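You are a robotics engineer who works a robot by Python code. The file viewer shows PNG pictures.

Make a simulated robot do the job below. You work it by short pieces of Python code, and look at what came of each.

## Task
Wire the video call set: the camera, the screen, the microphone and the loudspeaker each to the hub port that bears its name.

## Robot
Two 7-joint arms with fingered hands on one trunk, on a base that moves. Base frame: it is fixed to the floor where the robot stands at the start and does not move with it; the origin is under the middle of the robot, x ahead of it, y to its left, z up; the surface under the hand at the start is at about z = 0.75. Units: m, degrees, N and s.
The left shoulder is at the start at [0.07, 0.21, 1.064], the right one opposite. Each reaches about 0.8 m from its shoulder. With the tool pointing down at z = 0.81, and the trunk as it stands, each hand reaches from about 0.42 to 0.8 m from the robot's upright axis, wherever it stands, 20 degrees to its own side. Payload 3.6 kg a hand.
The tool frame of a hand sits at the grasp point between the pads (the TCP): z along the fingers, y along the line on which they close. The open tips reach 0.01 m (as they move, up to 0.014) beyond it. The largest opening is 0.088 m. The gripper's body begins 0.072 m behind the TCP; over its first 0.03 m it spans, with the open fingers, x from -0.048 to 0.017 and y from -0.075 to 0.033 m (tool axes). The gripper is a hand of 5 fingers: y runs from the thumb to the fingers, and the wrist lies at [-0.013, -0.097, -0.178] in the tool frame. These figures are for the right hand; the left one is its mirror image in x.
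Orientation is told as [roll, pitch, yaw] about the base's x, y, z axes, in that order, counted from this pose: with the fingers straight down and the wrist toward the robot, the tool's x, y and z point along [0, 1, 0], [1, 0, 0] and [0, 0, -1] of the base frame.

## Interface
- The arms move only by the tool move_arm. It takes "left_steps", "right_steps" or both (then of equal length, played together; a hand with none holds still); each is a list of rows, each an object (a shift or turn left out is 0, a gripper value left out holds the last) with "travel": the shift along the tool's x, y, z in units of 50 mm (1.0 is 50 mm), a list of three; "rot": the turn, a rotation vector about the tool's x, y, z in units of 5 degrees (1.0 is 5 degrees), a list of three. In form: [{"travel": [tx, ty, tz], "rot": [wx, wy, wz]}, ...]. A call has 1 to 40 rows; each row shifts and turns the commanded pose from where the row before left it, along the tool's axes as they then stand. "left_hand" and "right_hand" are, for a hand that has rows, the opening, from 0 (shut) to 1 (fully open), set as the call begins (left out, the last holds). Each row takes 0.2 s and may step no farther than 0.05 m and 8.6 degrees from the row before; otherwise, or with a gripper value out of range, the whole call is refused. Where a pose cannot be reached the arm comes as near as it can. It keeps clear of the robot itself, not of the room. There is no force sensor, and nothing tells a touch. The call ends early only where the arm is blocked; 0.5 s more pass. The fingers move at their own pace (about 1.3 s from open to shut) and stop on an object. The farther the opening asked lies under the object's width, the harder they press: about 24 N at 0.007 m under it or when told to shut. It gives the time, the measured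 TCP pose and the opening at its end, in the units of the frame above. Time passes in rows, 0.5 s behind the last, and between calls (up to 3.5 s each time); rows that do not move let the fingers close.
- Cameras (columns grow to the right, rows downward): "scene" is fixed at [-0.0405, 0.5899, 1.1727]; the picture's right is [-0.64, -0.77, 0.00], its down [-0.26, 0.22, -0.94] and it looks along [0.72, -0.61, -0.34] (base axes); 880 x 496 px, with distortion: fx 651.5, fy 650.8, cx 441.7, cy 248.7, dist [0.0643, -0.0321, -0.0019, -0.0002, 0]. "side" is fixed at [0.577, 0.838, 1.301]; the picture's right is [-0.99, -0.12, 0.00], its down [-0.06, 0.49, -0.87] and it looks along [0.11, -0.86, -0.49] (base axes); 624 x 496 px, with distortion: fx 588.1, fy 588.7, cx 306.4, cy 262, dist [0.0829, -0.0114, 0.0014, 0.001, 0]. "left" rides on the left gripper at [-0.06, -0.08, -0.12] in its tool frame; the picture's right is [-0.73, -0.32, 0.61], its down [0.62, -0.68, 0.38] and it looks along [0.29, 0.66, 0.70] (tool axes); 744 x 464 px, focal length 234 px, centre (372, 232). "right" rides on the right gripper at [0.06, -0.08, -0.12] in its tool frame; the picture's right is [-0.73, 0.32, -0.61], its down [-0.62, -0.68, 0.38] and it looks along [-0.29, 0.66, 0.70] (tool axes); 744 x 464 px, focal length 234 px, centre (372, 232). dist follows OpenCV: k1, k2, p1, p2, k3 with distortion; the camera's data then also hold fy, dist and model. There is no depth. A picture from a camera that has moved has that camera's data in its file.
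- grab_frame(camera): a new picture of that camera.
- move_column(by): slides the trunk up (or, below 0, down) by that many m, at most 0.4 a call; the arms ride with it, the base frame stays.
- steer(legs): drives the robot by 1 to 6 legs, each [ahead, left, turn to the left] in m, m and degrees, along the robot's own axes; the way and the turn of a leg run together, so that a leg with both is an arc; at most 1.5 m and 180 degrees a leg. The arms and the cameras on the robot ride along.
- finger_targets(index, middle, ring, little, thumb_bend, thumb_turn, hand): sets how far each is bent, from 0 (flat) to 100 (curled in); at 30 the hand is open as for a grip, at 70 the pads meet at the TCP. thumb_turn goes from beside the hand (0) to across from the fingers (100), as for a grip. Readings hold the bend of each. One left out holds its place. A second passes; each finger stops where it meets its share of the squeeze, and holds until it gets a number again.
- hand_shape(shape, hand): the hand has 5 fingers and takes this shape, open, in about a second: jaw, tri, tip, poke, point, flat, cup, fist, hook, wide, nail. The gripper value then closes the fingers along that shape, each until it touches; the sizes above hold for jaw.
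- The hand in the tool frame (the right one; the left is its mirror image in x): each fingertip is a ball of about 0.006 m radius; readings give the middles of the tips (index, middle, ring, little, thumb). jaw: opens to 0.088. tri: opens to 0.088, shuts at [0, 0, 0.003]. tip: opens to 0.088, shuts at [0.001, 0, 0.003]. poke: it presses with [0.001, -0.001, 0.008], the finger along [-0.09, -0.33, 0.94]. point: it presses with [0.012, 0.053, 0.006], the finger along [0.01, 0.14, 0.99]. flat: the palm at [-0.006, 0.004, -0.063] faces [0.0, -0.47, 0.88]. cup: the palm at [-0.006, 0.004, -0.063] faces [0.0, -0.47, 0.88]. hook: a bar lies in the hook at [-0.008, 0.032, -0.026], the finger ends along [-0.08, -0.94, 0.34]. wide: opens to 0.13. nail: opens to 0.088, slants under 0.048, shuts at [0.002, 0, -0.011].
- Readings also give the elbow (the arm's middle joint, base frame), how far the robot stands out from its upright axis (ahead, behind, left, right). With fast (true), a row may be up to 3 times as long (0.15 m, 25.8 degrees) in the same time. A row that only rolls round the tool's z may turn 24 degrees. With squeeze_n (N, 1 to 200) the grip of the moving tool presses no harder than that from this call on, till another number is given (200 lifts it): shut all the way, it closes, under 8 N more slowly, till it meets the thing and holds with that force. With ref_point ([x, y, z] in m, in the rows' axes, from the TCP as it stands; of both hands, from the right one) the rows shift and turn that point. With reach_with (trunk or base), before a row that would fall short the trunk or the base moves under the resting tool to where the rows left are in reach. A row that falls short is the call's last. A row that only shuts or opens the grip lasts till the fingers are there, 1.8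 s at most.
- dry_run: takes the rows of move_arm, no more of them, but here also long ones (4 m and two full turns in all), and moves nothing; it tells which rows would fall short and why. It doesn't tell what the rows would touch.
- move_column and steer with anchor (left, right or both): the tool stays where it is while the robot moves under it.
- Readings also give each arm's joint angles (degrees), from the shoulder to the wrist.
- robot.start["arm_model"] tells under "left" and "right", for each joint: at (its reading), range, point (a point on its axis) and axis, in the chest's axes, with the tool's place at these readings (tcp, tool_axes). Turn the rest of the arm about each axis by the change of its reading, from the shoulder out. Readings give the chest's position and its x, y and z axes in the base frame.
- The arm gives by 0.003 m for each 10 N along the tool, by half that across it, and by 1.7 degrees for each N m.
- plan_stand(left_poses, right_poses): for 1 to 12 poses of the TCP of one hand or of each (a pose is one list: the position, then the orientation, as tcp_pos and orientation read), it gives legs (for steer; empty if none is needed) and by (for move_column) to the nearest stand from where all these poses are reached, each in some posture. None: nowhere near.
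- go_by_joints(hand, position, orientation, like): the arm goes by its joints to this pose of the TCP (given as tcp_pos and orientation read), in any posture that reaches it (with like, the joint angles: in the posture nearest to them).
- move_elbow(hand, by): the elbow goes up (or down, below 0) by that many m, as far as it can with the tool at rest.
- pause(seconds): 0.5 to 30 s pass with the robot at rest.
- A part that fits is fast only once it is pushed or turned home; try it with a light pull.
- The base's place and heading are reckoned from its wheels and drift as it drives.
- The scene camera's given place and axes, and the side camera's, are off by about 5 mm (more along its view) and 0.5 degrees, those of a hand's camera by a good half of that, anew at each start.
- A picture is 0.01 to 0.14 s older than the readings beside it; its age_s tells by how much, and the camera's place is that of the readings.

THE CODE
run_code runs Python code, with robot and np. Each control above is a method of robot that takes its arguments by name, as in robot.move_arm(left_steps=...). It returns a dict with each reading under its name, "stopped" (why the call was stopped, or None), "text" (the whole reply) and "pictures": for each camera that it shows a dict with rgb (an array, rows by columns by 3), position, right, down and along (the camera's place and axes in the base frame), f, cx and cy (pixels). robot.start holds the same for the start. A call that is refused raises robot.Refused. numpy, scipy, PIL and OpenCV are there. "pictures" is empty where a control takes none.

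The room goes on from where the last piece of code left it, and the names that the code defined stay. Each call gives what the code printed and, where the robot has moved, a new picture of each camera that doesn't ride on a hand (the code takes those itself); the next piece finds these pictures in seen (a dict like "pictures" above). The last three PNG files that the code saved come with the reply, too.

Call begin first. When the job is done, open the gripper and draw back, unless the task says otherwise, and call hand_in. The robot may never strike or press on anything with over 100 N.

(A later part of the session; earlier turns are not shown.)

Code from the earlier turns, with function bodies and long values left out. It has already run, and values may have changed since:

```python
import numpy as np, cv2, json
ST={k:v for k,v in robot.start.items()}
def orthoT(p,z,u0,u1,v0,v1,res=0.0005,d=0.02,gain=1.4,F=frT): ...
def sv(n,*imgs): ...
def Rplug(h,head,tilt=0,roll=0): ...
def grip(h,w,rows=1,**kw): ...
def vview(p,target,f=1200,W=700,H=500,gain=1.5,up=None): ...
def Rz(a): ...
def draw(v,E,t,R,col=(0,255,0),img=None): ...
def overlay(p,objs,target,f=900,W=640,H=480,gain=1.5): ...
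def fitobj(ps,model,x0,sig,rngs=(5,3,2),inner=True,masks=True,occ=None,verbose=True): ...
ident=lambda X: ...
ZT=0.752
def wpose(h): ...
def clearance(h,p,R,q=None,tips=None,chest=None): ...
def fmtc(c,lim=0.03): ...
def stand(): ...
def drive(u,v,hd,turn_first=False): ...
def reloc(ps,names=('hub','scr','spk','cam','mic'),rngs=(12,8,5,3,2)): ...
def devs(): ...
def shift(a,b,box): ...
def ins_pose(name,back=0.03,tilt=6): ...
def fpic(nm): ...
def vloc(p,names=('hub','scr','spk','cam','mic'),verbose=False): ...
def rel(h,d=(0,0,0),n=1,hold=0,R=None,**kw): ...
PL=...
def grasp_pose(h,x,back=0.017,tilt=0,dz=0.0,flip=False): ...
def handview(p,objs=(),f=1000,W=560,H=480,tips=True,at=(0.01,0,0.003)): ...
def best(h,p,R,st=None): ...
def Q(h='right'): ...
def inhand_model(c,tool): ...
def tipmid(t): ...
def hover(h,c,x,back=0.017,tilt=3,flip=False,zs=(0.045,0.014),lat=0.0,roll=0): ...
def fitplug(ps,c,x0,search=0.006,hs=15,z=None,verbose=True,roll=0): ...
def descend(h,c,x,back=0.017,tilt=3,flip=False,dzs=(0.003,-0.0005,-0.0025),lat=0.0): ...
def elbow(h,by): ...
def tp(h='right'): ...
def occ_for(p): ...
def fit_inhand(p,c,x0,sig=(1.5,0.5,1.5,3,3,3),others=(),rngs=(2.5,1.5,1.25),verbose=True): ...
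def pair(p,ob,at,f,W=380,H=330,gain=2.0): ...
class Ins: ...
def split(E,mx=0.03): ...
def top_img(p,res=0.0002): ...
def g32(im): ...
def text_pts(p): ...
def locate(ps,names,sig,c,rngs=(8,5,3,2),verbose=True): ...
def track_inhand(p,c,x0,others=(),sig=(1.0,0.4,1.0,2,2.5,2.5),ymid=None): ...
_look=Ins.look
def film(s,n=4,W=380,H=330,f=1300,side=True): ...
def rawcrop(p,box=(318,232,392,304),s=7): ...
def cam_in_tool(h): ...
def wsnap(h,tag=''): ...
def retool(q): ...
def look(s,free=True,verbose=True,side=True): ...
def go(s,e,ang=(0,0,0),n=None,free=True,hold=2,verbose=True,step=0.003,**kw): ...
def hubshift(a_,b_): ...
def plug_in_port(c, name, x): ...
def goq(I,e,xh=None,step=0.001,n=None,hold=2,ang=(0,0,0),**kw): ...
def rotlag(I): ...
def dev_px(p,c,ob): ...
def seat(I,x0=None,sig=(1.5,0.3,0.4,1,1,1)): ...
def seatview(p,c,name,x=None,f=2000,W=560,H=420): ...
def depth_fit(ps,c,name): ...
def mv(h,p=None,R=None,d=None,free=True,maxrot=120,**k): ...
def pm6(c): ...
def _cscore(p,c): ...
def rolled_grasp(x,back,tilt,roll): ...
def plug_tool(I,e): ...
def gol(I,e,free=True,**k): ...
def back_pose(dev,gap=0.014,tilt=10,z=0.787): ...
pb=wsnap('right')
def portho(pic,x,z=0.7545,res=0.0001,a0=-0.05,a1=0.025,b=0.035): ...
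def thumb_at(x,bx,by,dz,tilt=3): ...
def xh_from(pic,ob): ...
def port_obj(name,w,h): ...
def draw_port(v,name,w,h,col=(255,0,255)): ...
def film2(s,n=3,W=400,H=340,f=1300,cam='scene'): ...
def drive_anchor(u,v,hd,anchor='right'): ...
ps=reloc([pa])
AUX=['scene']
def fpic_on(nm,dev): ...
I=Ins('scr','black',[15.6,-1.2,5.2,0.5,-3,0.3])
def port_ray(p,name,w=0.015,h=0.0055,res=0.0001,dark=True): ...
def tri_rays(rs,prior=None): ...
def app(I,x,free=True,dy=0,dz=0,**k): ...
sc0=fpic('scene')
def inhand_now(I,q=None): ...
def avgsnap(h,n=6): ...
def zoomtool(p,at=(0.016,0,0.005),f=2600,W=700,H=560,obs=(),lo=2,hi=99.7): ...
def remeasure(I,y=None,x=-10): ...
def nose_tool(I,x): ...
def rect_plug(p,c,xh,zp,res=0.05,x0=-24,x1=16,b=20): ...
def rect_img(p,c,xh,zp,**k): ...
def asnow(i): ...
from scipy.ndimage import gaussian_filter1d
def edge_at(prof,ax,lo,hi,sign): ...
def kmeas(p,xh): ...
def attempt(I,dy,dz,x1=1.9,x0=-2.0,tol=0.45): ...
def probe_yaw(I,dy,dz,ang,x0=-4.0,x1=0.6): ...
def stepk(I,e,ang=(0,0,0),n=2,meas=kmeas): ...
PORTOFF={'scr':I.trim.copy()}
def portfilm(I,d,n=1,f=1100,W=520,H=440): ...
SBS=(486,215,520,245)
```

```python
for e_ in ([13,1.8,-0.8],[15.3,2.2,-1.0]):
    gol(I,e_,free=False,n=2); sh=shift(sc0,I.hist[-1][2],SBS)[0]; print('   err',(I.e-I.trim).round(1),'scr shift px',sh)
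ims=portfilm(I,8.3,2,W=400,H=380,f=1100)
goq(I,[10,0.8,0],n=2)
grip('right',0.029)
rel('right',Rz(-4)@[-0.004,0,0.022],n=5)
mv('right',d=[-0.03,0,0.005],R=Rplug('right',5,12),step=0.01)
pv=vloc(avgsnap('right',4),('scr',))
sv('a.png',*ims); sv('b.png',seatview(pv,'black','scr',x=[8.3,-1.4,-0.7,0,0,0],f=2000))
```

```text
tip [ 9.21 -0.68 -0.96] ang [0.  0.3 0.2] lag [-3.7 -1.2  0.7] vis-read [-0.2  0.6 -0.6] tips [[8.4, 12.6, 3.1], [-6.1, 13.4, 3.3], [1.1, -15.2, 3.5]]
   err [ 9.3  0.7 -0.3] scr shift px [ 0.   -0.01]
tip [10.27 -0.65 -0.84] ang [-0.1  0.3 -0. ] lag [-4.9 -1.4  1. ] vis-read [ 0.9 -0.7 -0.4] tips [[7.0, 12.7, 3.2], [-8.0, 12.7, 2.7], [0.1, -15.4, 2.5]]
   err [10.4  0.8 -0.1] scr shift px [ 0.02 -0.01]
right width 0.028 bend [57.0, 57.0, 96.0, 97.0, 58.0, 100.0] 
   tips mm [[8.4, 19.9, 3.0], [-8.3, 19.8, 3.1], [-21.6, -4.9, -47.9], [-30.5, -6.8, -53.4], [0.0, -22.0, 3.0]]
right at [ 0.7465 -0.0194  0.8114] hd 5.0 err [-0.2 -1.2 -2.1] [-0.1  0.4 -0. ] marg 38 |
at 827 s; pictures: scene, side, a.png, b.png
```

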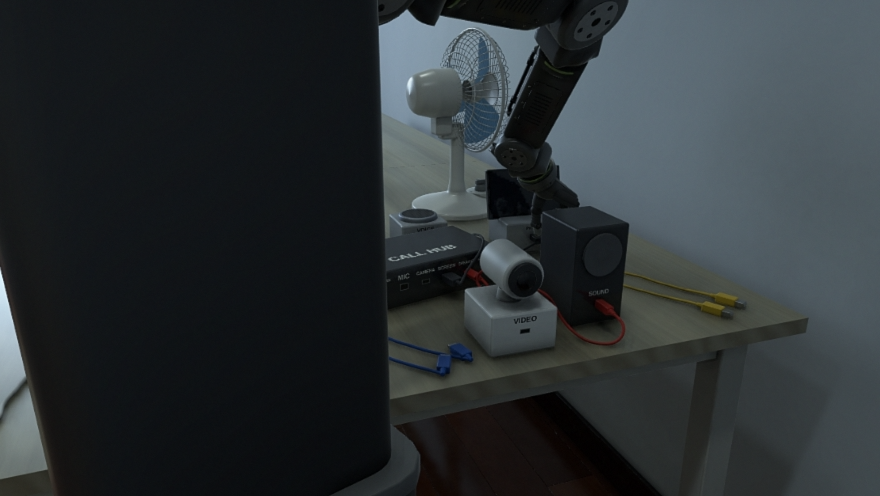

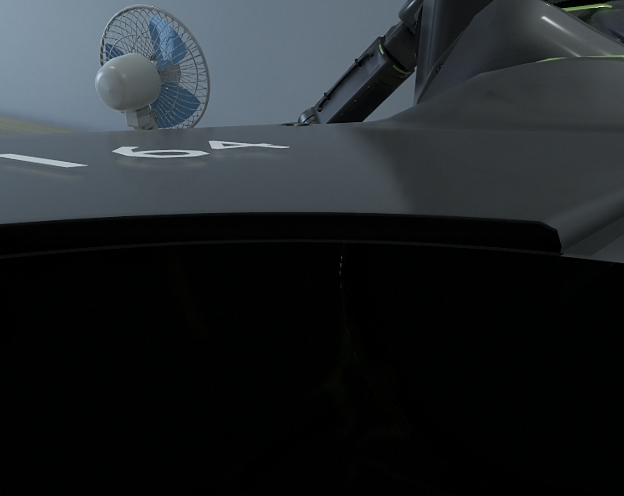

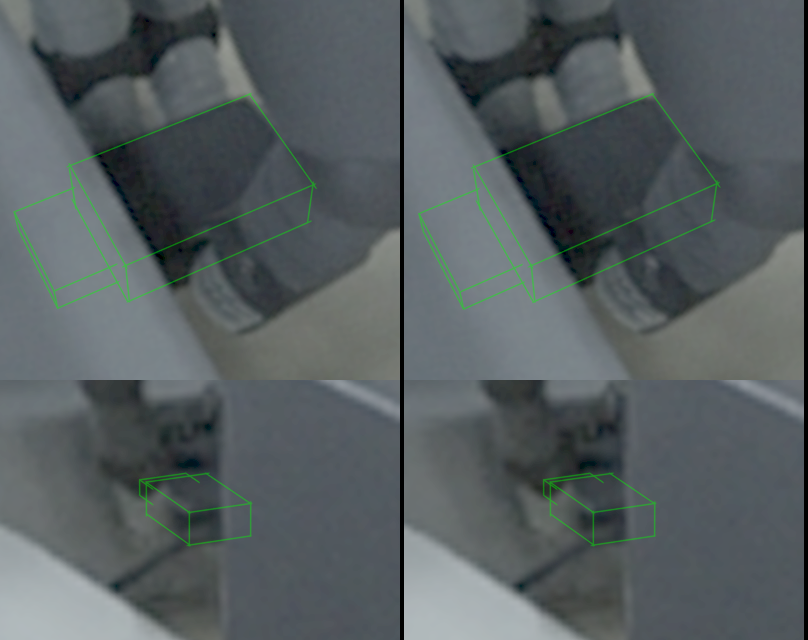

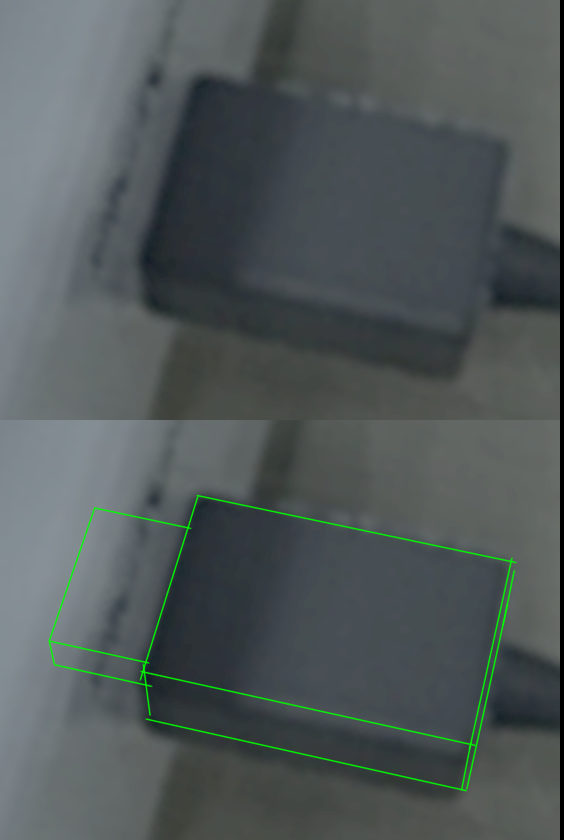

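```python
mv('right',[0.72,-0.02,0.93],Rplug('right',25,3),step=0.02); print(Q())
pa=vloc(wsnap('right'))
sv('a.png',pa['rgb'])
sv('b.png',orthoT(pa,0.757,0.40,0.95,-0.28,0.25,res=0.0007,F=ident))
for nm,x_ in (('B1',[0.49,0.262,17]),('B2',[0.466,0.284,-25])):
    gp,gR=grasp_pose('right',x_,0.015,3); print(nm,fmtc(clearance('right',gp,gR),0.02),[best('right',gp,gR,s) for s in ((0.126,0.685,15,1.22),(0.126,0.8,15,1.22),(0.126,0.9,15,1.22),(0.126,0.8,0,1.22),(0.05,0.85,0,1.22),(0.15,0.9,-20,1.22))])
print('CAMERA',[best('right',*ins_pose('CAMERA',0.02,6),s) for s in ((0.126,0.685,15,1.22),(0.126,0.8,15,1.22),(0.126,0.9,15,1.22),(0.126,0.8,0,1.22),(0.05,0.85,0,1.22),(0.15,0.9,-20,1.22))])
print('cam',[best('right',*ins_pose('cam',0.02,10),s) for s in ((0.126,0.685,15,1.22),(0.126,0.8,15,1.22),(0.126,0.9,15,1.22),(0.126,0.8,0,1.22),(0.05,0.85,0,1.22),(0.15,0.9,-20,1.22))])
```

```text
right at [ 0.7198 -0.0178  0.9296] hd 24.8 err [-0.2  2.2 -0.4] [ 0.2 -0.1 -0.2] marg 38 | 
  WARNING shoulder [ 39.  108.9 -79.3  93.   56.2 -42.5  99.5]
[ 39.  108.9 -79.3  93.   56.2 -42.5  99.5]
B1 cam-middle -8, table-middle 0, barrel-palm 18 [13, 18, 25, 25, 32, 34]
B2 table-middle 0 [-1, 16, 33, 6, 17, 13]
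CAMERA [17, 34, 43, 28, -99, -99]
cam [10, 17, 27, 28, 36, 37]
at 829 s; pictures: scene, side, a.png, b.png
```

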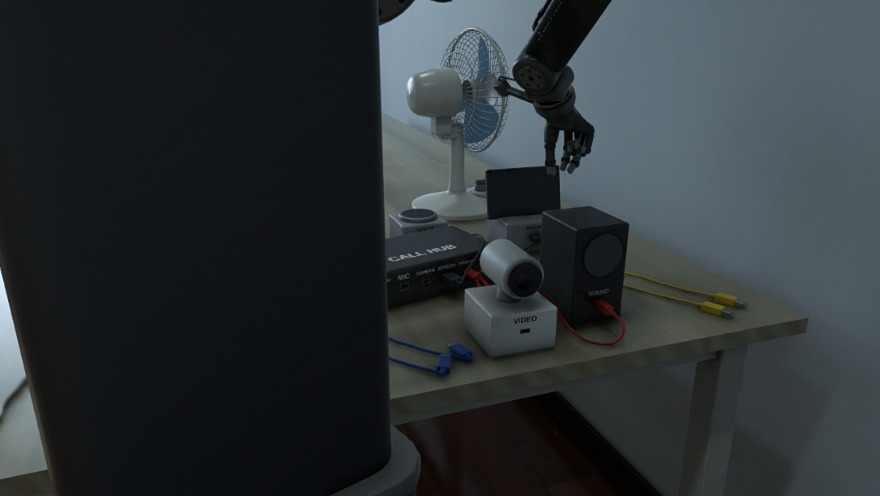

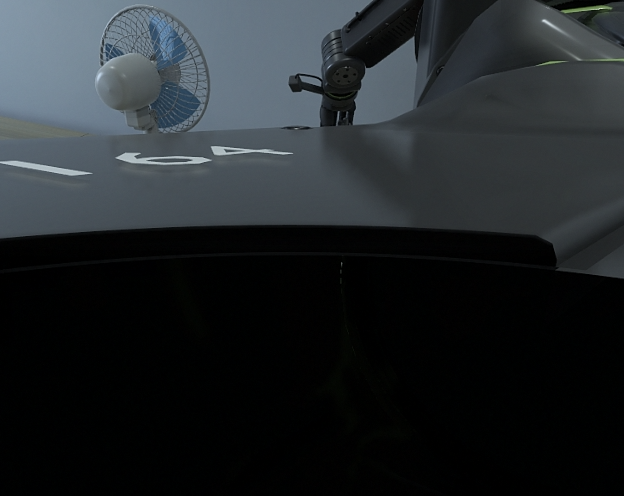

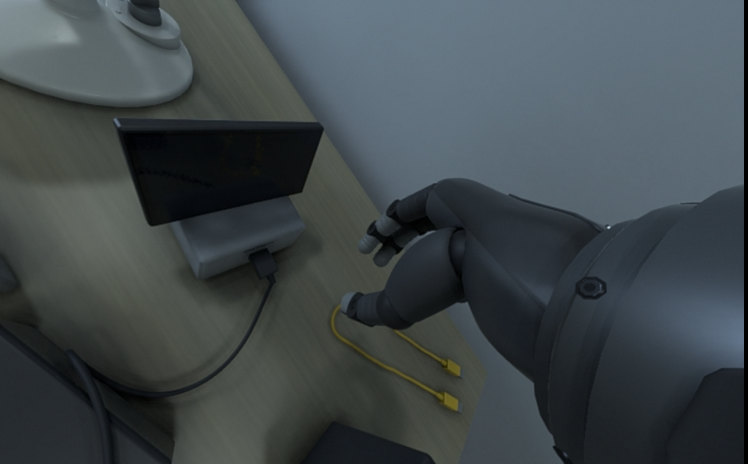

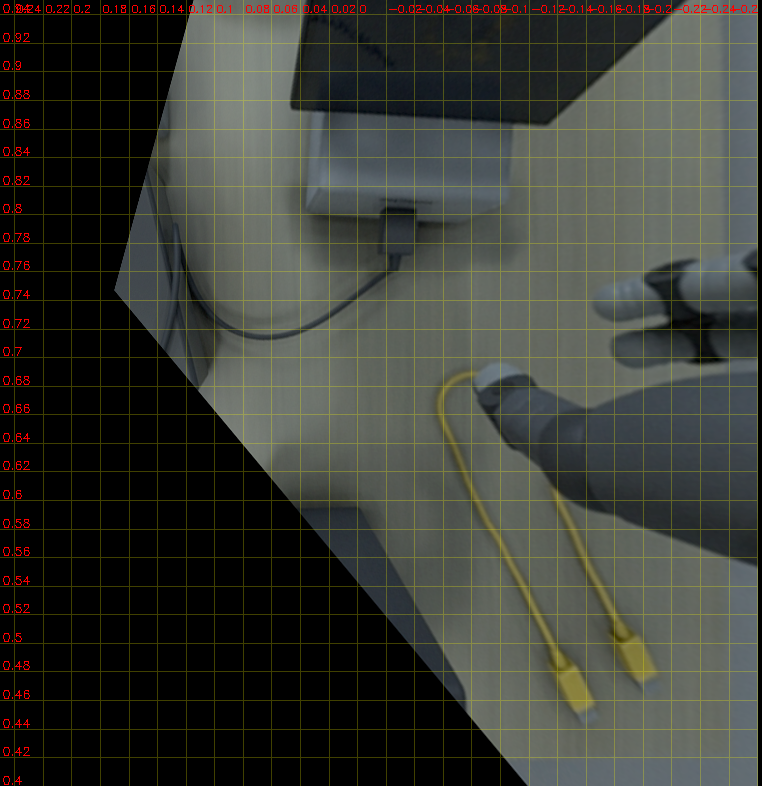

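```python
mv('right',d=[0,0,0.035])
drive(0.126,0.86,15); AUX[0]='side'
pa=wsnap('right')
mv('right',[0.52,0.27,0.93],Rplug('right',30,0),step=0.025); print(Q())
pb=wsnap('right')
ps=reloc([pa,pb])
sv('a.png',overlay(ps[0],devs(),[0.64,0.2,0.8],f=350,W=800,H=600))
sv('b.png',orthoT(ps[1],0.757,0.38,0.66,0.18,0.46,res=0.0004,F=ident))
```

```text
right at [ 0.7186 -0.0182  0.9661] hd 24.7 err [-1.3  1.1  1.2] [ 0.1 -0.1 -0.3] marg 34 | 
  WARNING shoulder [ 39.5 112.7 -75.5  95.1  61.  -45.2  94.2]
STOPPED: stopped in leg 1: the robot was blocked (the scanner: something stands in the base's way); the commanded pose is now the measured one
Traceback (most recent call last):
  File "code179", line 2, in <module>
    drive(0.126,0.86,15); AUX[0]='side'
    ~~~~~^^^^^^^^^^^^^^^
  File "code25", line 6, in drive
    r=upd(robot.steer(legs=T+M if turn_first else M+T)); resync(); print('stand',stand(),'t',ST['time_s'])
  File "code51", line 6, in upd
    print('STOPPED:',res['stopped']); resync(); raise RuntimeError('stopped')
                                                ^^^^^^^^^^^^^^^^^^^^^^^^^^^^^
RuntimeError: stopped
at 835 s; pictures: scene, side
```

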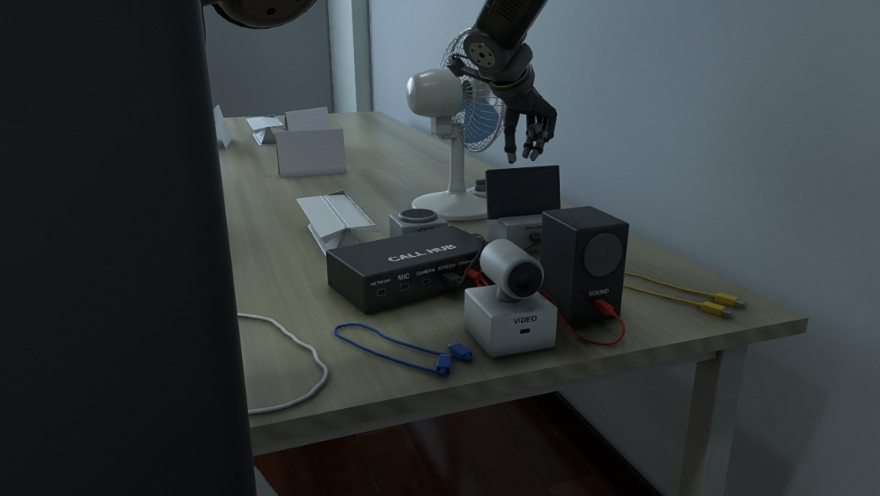

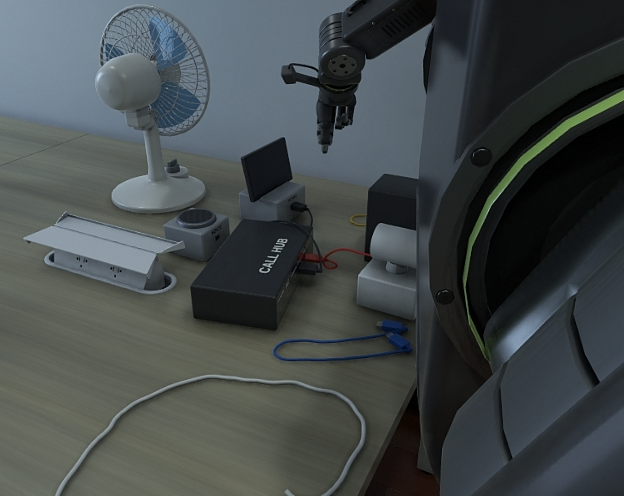

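```python
print(ST['text'][:900]); print(stand(), wpose('right')[0], wpose('left')[0])
```

```text
time_s: 834.9
left_tcp_pos: [0.9708, 0.7988, 1.0489]
left_orientation: [0.2, -0.1, -7.7]
left_gripper_width: 0.0223
left_shape: tri
left_bend: [59.0, 59.0, 95.0, 96.0, 60.0, 100.0]
left_fingertips: [[-0.0065, 0.0166, 0.0031], [0.0082, 0.0179, 0.0038], [0.0215, -0.0052, -0.0469], [0.03, -0.0074, -0.0515], [0.0001, -0.0189, 0.0026]]
left_joint angles: [117.8, 63.6, -122.7, 113.1, 68.6, -52.7, 53.2]
left_elbow: [0.6633, 1.0161, 1.2835]
right_tcp_pos: [0.6565, -0.166, 0.9663]
right_orientation: [3.2, 0.1, -86.0]
right_gripper_width: 0.0277
right_shape: tri
right_bend: [57.0, 57.0, 95.0, 96.0, 58.0, 100.0]
right_fingertips: [[0.0084, 0.0199, 0.003], [-0.0083, 0.0198, 0.0031], [-0.0214, -0.0069, -0.0468], [-0.0304, -0.0066, -0.052], [0.0005, -0.021, 0.003]]
right_joint angles: [39.5, 112.9, -75.6, 95.3, 61.0, -45.1, 94.3]
right_elbow: [0.4091, 0.0552, 1.2986]
trunk travel left (down, up): [-0.
[ 0.2015  0.6689 17.5755] [0.681  0.0736 0.9663] [0.6345 1.0872 1.0489]
at 835 s; pictures: none, as the robot has not moved
```

```python
drive(0.10,0.67,15)
drive(0.105,0.85,15); AUX[0]='side'
pa=wsnap('right')
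mv('right',[0.52,0.27,0.93],Rplug('right',30,0),step=0.025); print(Q())
pb=wsnap('right')
ps=reloc([pa,pb])
sv('a.png',overlay(ps[0],devs(),[0.64,0.2,0.8],f=350,W=800,H=600))
sv('b.png',orthoT(ps[1],0.757,0.38,0.66,0.18,0.46,res=0.0004,F=ident))
```

```text
stand [ 0.1031  0.6702 14.8755] t 837.1
stand [ 0.1046  0.8463 14.5755] t 839.1
right at [0.5185 0.2663 0.929 ] hd 30.1 err [-1.5 -3.7 -1. ] [-0.2 -0.1  0.1] marg 33 | 
  WARNING shoulder [ 38.9 114.4 -82.3 105.8  47.2 -41.8 103. ]
[ 38.9 114.4 -82.3 105.8  47.2 -41.8 103. ]
locate mm [3.23 4.06 0.  ] deg [-0.  -0.   0.3] n 579 med 0.31 text [ 0.05  0.4   0.05  0.24 -0.02  0.31  0.03  0.24  0.09  0.15  0.13  0.11  0.14  0.02 -1.11 -0.1  -1.02 -0.18 -1.06 -0.13 -1.   -0.16 -0.91 -0.23 -0.85 -0.26
 -0.81 -0.25]
stand [ 0.1046  0.8474 14.8721]
at 840 s; pictures: scene, side, a.png, b.png
```

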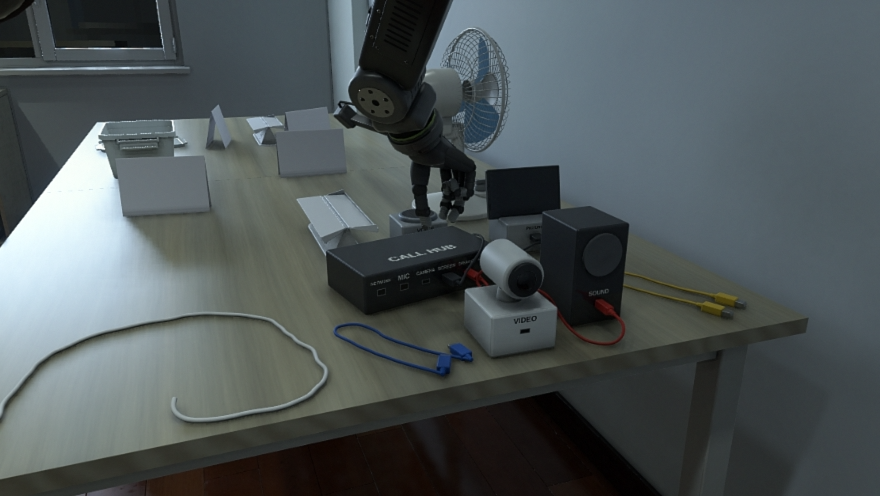

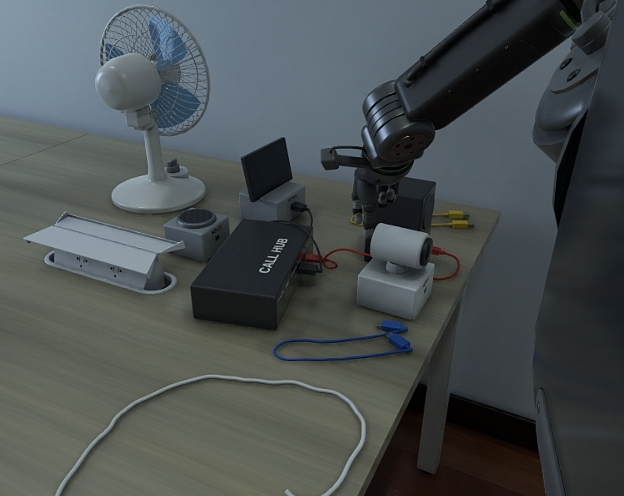

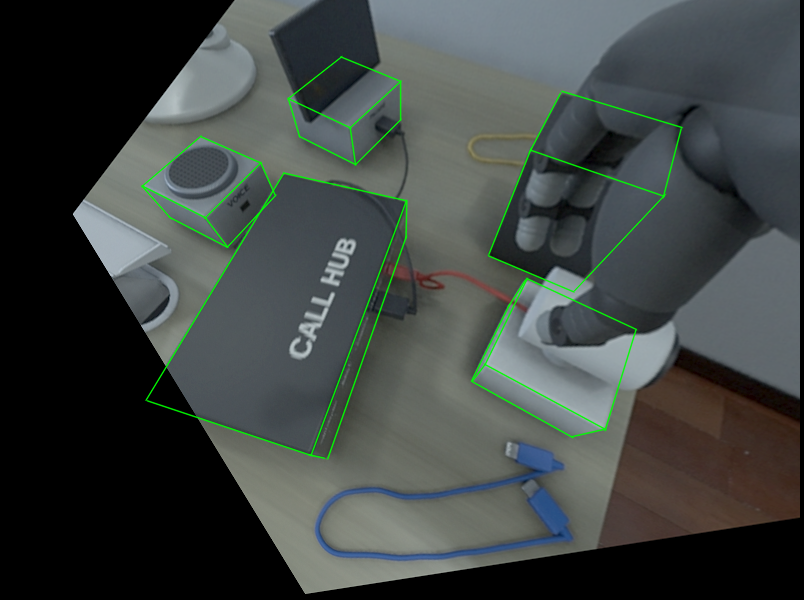

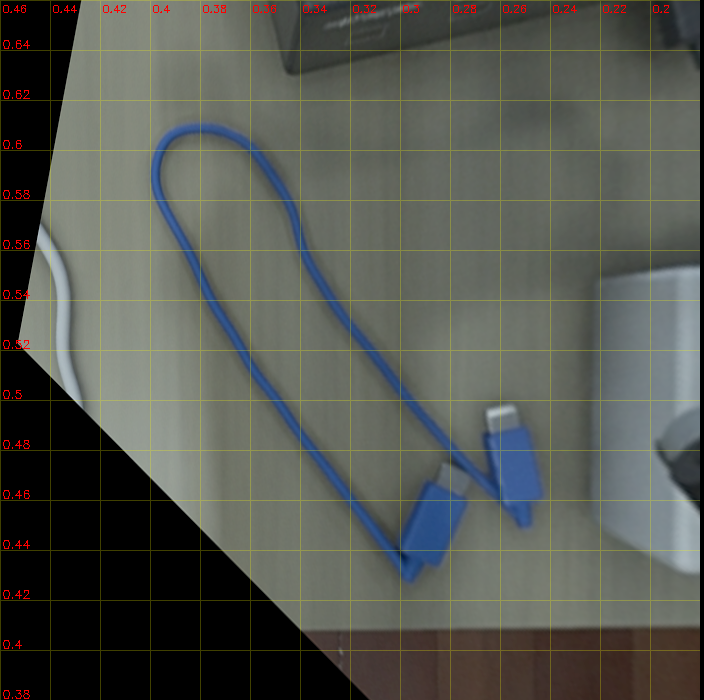

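```python
xb=fitplug([ps[1]],'blue',[0.4635,0.281,-25],search=0.006)
xb1=fitplug([ps[1]],'blue',[0.488,0.258,10],search=0.006)
grip('right',0.027)
gp,gR=grasp_pose('right',xb,0.015,4)
mv('right',[0.47,0.30,0.91],Rplug('right',-10,4),step=0.02); print(Q())
xb,pic=hover('right','blue',xb,back=0.015,tilt=4,zs=(0.045,)); print(Q())
pz=avgsnap('right',4)
x6=fitobj([pz,ps[1]],pm6('blue'),[xb[0],xb[1],ZT+0.005,0,0,xb[2]],[.001,.001,.001,8,4,3],rngs=(2,1.5),masks=False,occ=occ_for(pz))
sv('a.png',portho(pz,xb,z=0.757,res=0.00012),pair(pz,pm6('blue')(x6),x6[:3]-Rz(xb[2])@[0.01,0,0],2200,W=520,H=400))
```

```text
blue sil [0.4636 0.2816] -24.4 edge [  0.4642   0.2814 -24.211 ]
blue sil [0.4874 0.2581] 11.2 edge [ 0.4876  0.2585 12.5381]
right width 0.0273 bend [57.0, 58.0, 95.0, 96.0, 58.0, 100.0] 
   tips mm [[8.4, 19.9, 3.0], [-8.3, 19.8, 3.1], [-21.4, -6.9, -46.8], [-30.4, -6.6, -52.0], [0.5, -21.0, 3.0]]
right at [0.4697 0.2998 0.9108] hd -10.0 err [-0.3 -0.2  0.8] [ 0.3 -0.2 -0. ] marg 13 | 
  WARNING shoulder [ 41.7 111.4 -84.4 113.5  52.9 -67.7 140.1]
[ 41.7 111.4 -84.4 113.5  52.9 -67.7 140.1]
right at [0.4511 0.2876 0.806 ] hd -24.2 err [ 0.8 -0.  -1. ] [ 0.2  0.1 -0. ] marg 16 | 
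blue sil [0.4647 0.2816] -25.9 edge [  0.4642   0.282  -25.1864]
[ 37.1  96.1 -92.7  97.8  54.5 -63.  155.9]
fit [  0.4641   0.2813   0.7558  -3.7082   6.8666 -28.3828] n 81 med 0.19
at 845 s; pictures: scene, side, a.png
```

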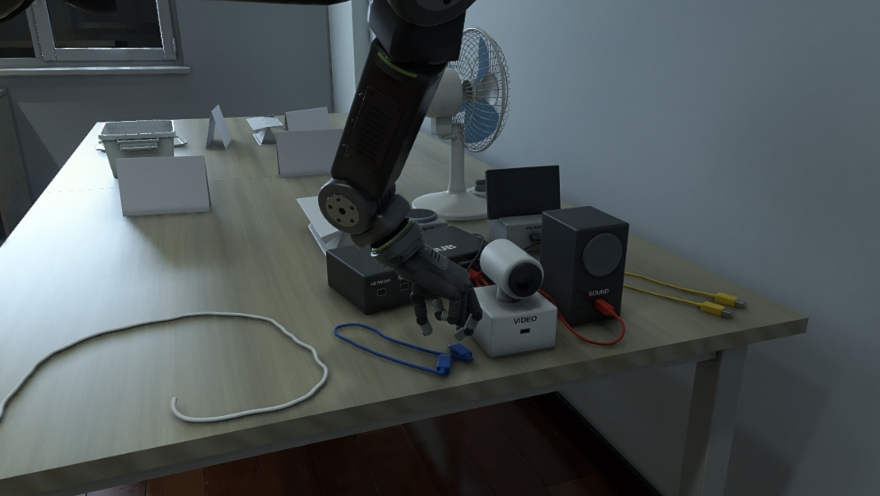

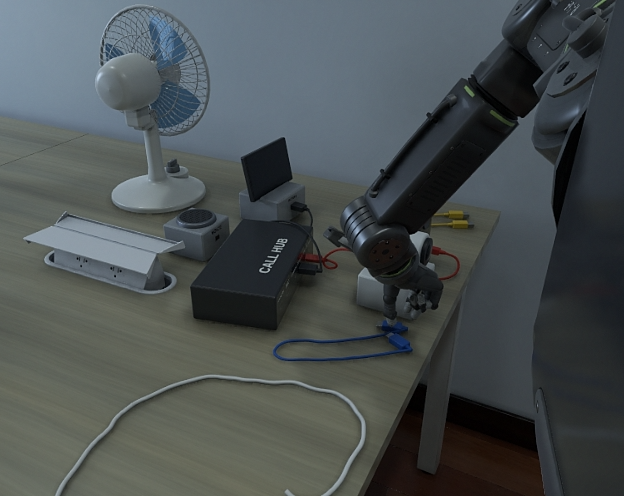

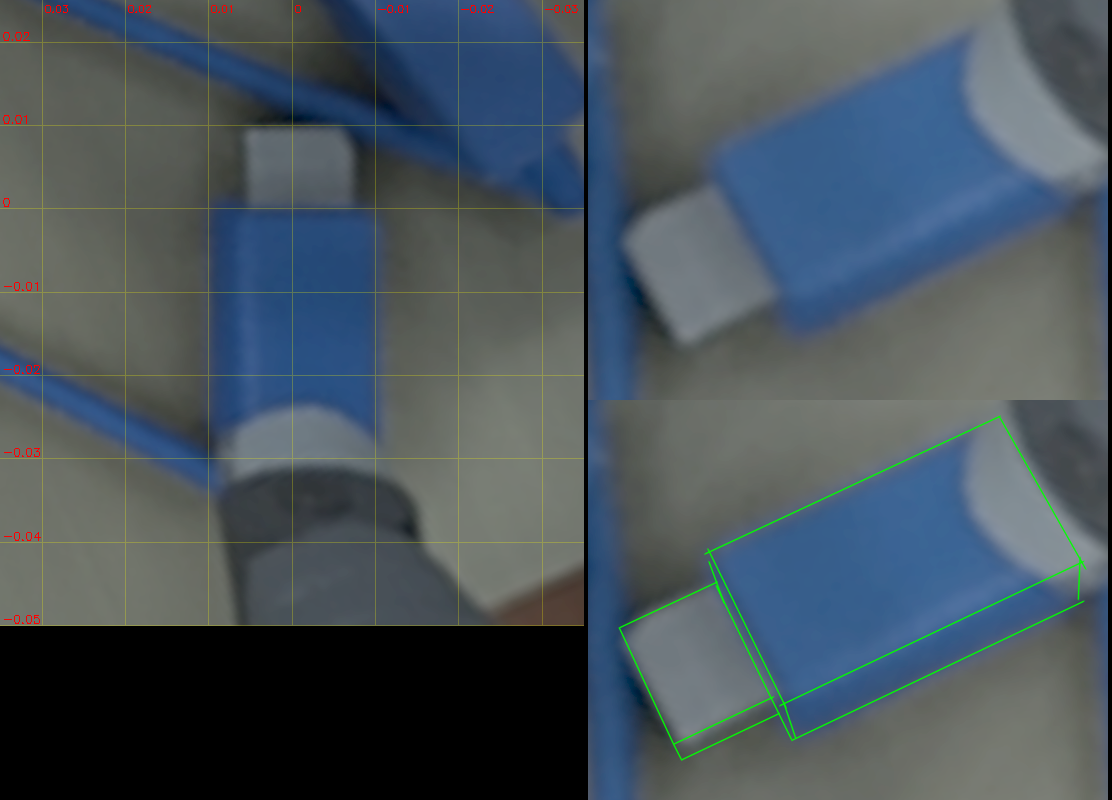

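```python
xb[2]=-26
descend('right','blue',xb,back=0.015,tilt=3,dzs=(0.005,0.0008))
pic=avgsnap('right',3); x6b=fitobj([pic],pm6('blue'),x6,[.001,.001,.0005,3,2,2],rngs=(2,1.5),masks=False,occ=occ_for(pic)); xh0=xh_from(pic,pm6('blue')(x6b)); print(xh0.round(1))
im1=handview(pic,[pm6('blue')(x6b)],f=1200)
grip('right',0,squeeze_n=10)
pic=avgsnap('right',3); xh1=track_inhand(pic,'blue',xh0,ymid=tipmid(pic['tips'])-0.3); print(xh1.round(1))
im2=handview(pic,[inhand_model('blue',pic['tool'])(xh1)],f=1200)
mv('right',d=[0,0.004,0.03],ignore=('table',),step=0.008)
pz=avgsnap('right',4); xh2=track_inhand(pz,'blue',xh1); print(xh2.round(1),tp())
sv('a.png',im1,im2); sv('b.png',rect_img(pz,'blue',xh2,2.25,res=0.06,x0=-30,x1=14,b=17))
```

```text
right at [0.4518 0.2894 0.768 ] hd -26.0 err [1.2 0.8 1. ] [ 0.3 -0.  -0. ] marg 14 | table-middle 6
   tip heights [13.3 12.  13.1]
right at [0.4501 0.2881 0.7632] hd -26.1 err [-0.5 -0.5  0.4] [-0.3  0.1 -0.1] marg 14 | table-middle 1
   tip heights [8.7 7.4 8.1]
fit [  0.4636   0.281    0.756   -4.3814   9.1611 -30.2404] n 62 med 0.28
[ 15.    0.6   8.6  -4.3 -12.1   4.1]
right width 0.0114 bend [64.0, 65.0, 97.0, 98.0, 65.0, 100.0] 
   tips mm [[7.7, 11.5, 3.5], [-7.8, 12.8, 3.4], [-20.9, -6.3, -50.4], [-29.8, -7.1, -54.1], [0.2, -12.9, 2.9]]
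[ 14.8  -0.7   8.   -3.8 -12.2   6.9]
right at [0.4521 0.2928 0.7941] hd -26.1 err [1.4 0.2 1.3] [-0.4 -0.  -0.1] marg 15 | 
[ 14.7  -0.5   8.   -3.8 -12.3   8.2] ([[7.4, 12.5, 2.9], [-7.8, 12.8, 3.4], [0.2, -12.9, 2.9]], 0.0108)
at 850 s; pictures: scene, side, a.png, b.png
```

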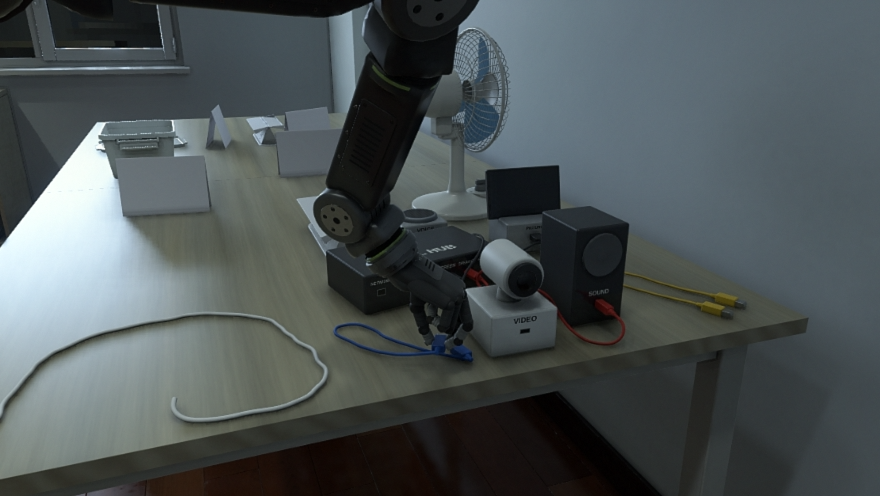

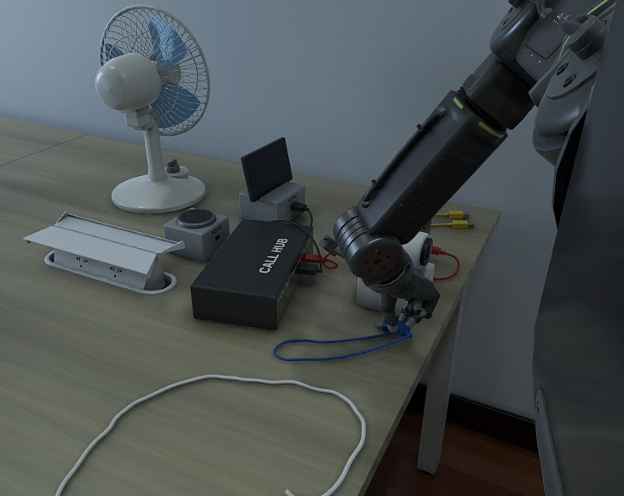

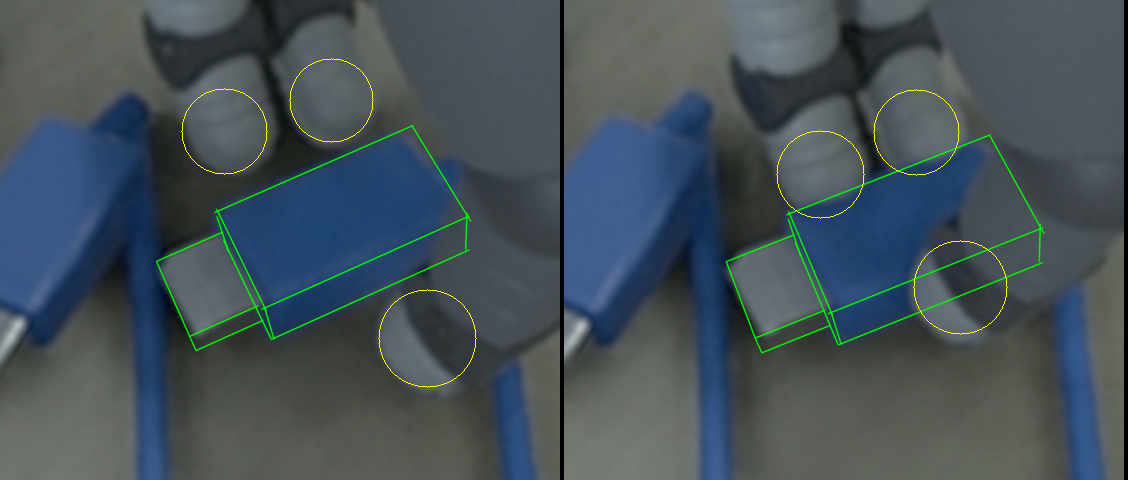

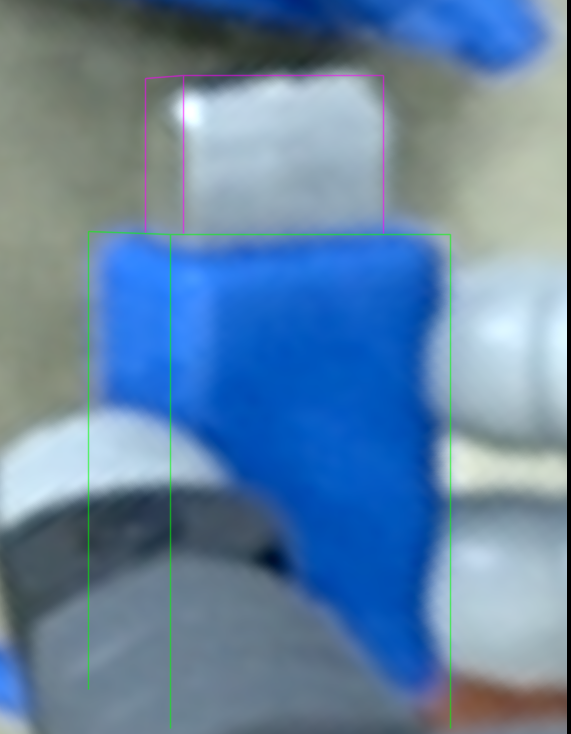

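```python
I=Ins('CAMERA','blue',[14.7,-0.5,7.5,0,-5,3]); I.VR=[]; I.poff=np.zeros(3); I.hist=[]
p_,R_=I.target([-30,0,0]); print(p_, fmtc(clearance('right',p_,R_),0.03), best('right',*I.target([9,0,0])))
mv('right',[0.50,0.31,0.83],Rplug('right',-10,4),step=0.012)
mv('right',p_+[0,0.01,0.03],R_,step=0.012); mv('right',p_,R_,step=0.01); print(Q())
q=_look(I,True); sd=fpic_on('side','hub'); pz=avgsnap('right',4); pz=dict(q,rgb=pz['rgb'],rgbf=pz['rgbf'])
for k_ in ('hm','csoblue','gray','g'): pz.pop(k_,None)
xa=fit_inhand(pz,'blue',I.xh,sig=(1.5,0.3,1.5,1,3,1.5),others=[sd],rngs=(2,1.5,1.25))
ob=inhand_model('blue',pz['tool'])(xa)
sv('a.png',rect_img(pz,'blue',xa,2.25,res=0.06,x0=-30,x1=14,b=17),pair(sd,ob,ob[1]-ob[2]@[0.01,0,0],8000,W=560,H=360))
```

```text
[0.6006 0.2302 0.7909] cam-little 7, barrel-palm 7, table-middle 29 41
right at [0.4997 0.3104 0.8298] hd -9.9 err [-0.3  0.4 -0.2] [-0.1  0.   0.1] marg 15 | 
right at [0.6003 0.2399 0.8195] hd 16.1 err [-0.2 -0.3 -1.4] [-0.  -0.  -0.2] marg 40 | barrel-little 12
right at [0.6013 0.2293 0.7903] hd 16.0 err [ 0.7 -0.8 -0.6] [-0.1 -0.1 -0.3] marg 44 | cam-little 7, barrel-palm 7
[ 36.4  82.6 -84.8  65.1  49.5 -36.6 111.3]
tip [-29.51  -0.91  -1.04] ang [-0.3 -0.1 -0.1] lag [0. 0. 0.] vis-read [ 0.5  0.4 -1.2] tips [[7.7, 12.4, 3.3], [-8.2, 11.5, 3.4], [0.7, -13.3, 2.8]]
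in hand [13.98 -0.85  7.83 -0.35 -6.12  3.07] tip mid y -0.68
at 856 s; pictures: scene, side, a.png
```

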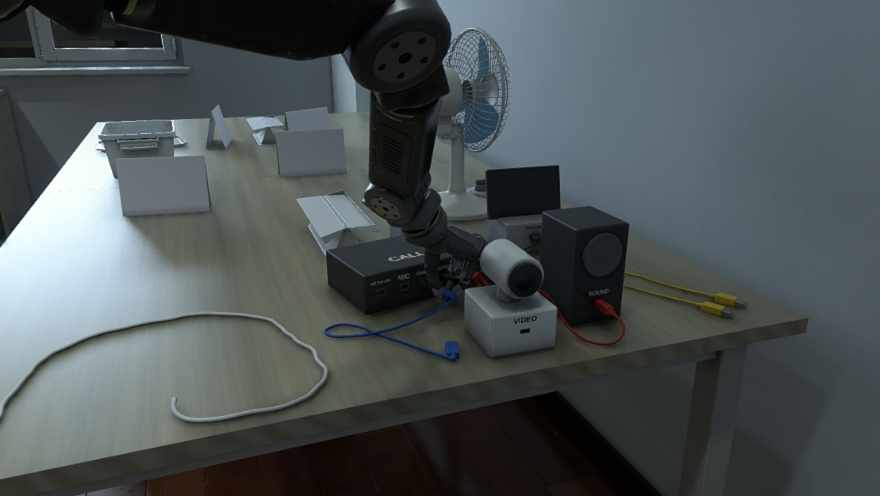

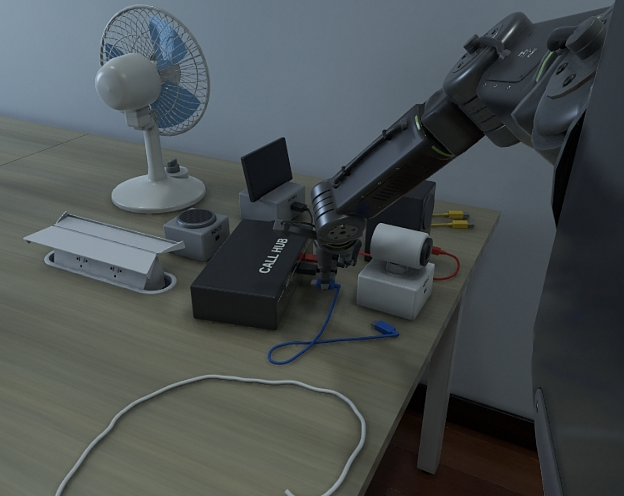

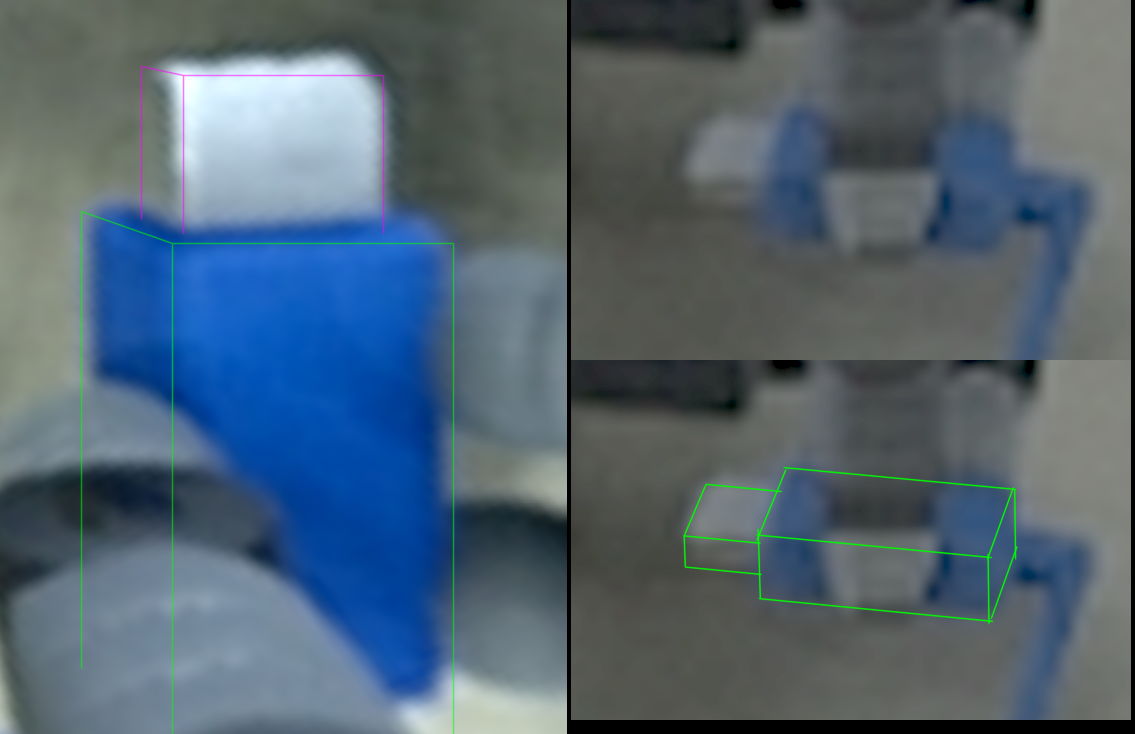

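```python
def cmeas_for(c):
    def meas(p,xh):
        im,xs,ys,C=rect_plug(p,c,xh,PL[c]['nh']*500,x0=-32,x1=12,b=18); s=im.sum(2)+12
        g=(im[...,2]-im[...,0])/s if c=='blue' else (im[...,0]+im[...,1]-2*im[...,2])/s
        def ed(prof,ax,lo,hi,sign):
            d=np.gradient(gaussian_filter1d(prof,7))*sign; m=(ax>lo)&(ax<hi); return float(ax[np.argmax(np.where(m,d,-1e9))])
        W=PL[c]['W']*500
        fl=ed(g[:,(ys>1)&(ys<5)].mean(1),xs,-3.5,3,1); fr=ed(g[:,(ys<-1)&(ys>-5)].mean(1),xs,-3.5,3,1)
        near=ed(g[(xs<-2)&(xs>-6)].mean(0),ys,W,W+8,1); far1=ed(g[(xs<-3)&(xs>-9)].mean(0),ys,-W-6,-W+1,-1); far2=ed(g[(xs<-18)&(xs>-24)].mean(0),ys,-W-6,-W+1,-1)
        return np.array([(fl+fr)/2,(near+far1)/2,np.degrees((far2-far1)/15),near-far1])
    return meas
bmeas=cmeas_for('blue')
I.xh=np.array([14.4,-0.75,7.7,0,-5,2.0]); print(bmeas(pz,I.xh).round(1))
def corner_find(I,meas,dzs,yaw=11,dy=2.3,x1=0.9,thr=-0.1,x0=-3.6):
    m0=None
    for dz in dzs:
        goq(I,[x0,dy,dz],ang=(0,0,yaw),n=2); q=_look(I,True,False); I.B=I.B[-4:]; m0=meas(q,I.xh); print('  pre',(I.e-I.trim).round(1),m0.round(1))
        dep=stepk(I,[x1,dy,dz],(0,0,yaw),n=3,meas=meas)-m0[0]
        if dep>thr: return dz,dep
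    goq(I,[x0,dy,0],ang=(0,0,yaw),n=2); return None,dep
goq(I,[-15,1,0.3],ang=(0,0,5),step=0.004); _look(I,True); goq(I,[-7,2.3,0.3],ang=(0,0,11),step=0.003); _look(I,True); I.clear()
s0=fpic('side')
dz_,dep=corner_find(I,bmeas,(0.3,1.1,-0.5,1.8,-1.2)); print(dz_,dep)
sv('a.png',*[zoomtool(q,at=(0.018,0,0.006),f=1500,W=400,H=400)[0] for q,_,_ in I.hist[-3:]])
```

```text
[ 0.2  1.4 -1.7 20.5]
tip [-14.93   1.84   0.97] ang [0.1 0.1 5.4] lag [0.1 0.3 0.4] vis-read [ 1.3  0.2 -1.1] tips [[7.7, 12.4, 3.3], [-8.2, 11.5, 3.4], [0.7, -13.3, 2.8]]
tip [-7.13  2.28  0.96] ang [ 0.1  0.  11. ] lag [-0.1 -0.   0.5] vis-read [ 1.  -0.2 -0.4] tips [[7.0, 10.9, 3.1], [-8.2, 11.5, 3.4], [0.7, -13.3, 2.8]]
hub-index 12
  pre [-3.3  2.5  0.3] [-0.   1.8 -1.9 21.1]
cmd [0.9, 2.3, 0.3] (0, 0, 11) at [-0.1  2.6  0.8] lag [-1.   0.3  0.5] plug [ 0.1  1.9 -0.8 20.7] ABS DEPTH -0.0
0.3 0.02000517225218837
at 861 s; pictures: scene, side, a.png
```

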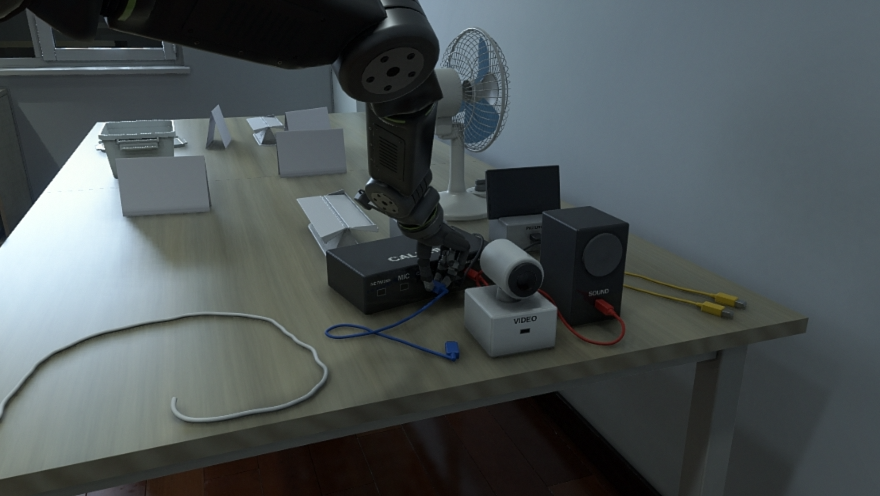

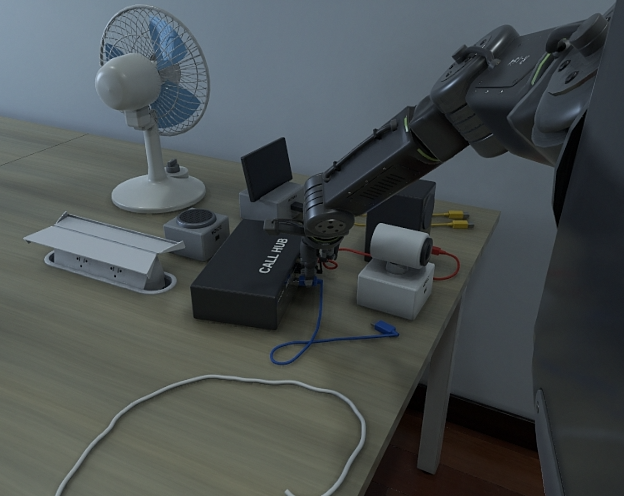

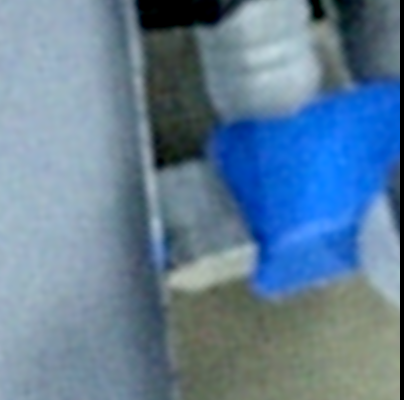

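```python
stepk(I,[1.3,0.8,0.4],(0,0,11),meas=bmeas)
stepk(I,[1.9,-0.2,0.4],(0,0,6),meas=bmeas)
dep=stepk(I,[3.2,0,0.4],(0,0,1),meas=bmeas)
if dep>1.3:
    stepk(I,[5,0,0.4],meas=bmeas); stepk(I,[6.8,0,0.4],meas=bmeas)
print(hubshift(s0,fpic('side')))
sv('a.png',*[zoomtool(q,at=(0.014,0,0.006),f=1300,W=300,H=400)[0] for q,_,_ in I.hist[-5:]])
```

```text
cmd [1.3, 0.8, 0.4] (0, 0, 11) at [1.1 1.8 0.6] lag [-0.2  1.   0.2] plug [ 0.2  2.  -2.1 20.5] ABS DEPTH 1.3
cmd [1.9, -0.2, 0.4] (0, 0, 6) at [1.3 0.3 0.1] lag [-0.6  0.4 -0.2] plug [-0.1  2.  -2.1 20.6] ABS DEPTH 1.2
cmd [3.2, 0, 0.4] (0, 0, 1) at [ 1.3  0.7 -0.2] lag [-1.8  0.5 -0.5] plug [-0.7  1.2  0.8 21.1] ABS DEPTH 0.7
(array([0.01, 0.01], dtype=float32), array([-0.21,  0.09], dtype=float32))
at 864 s; pictures: scene, side, a.png
```

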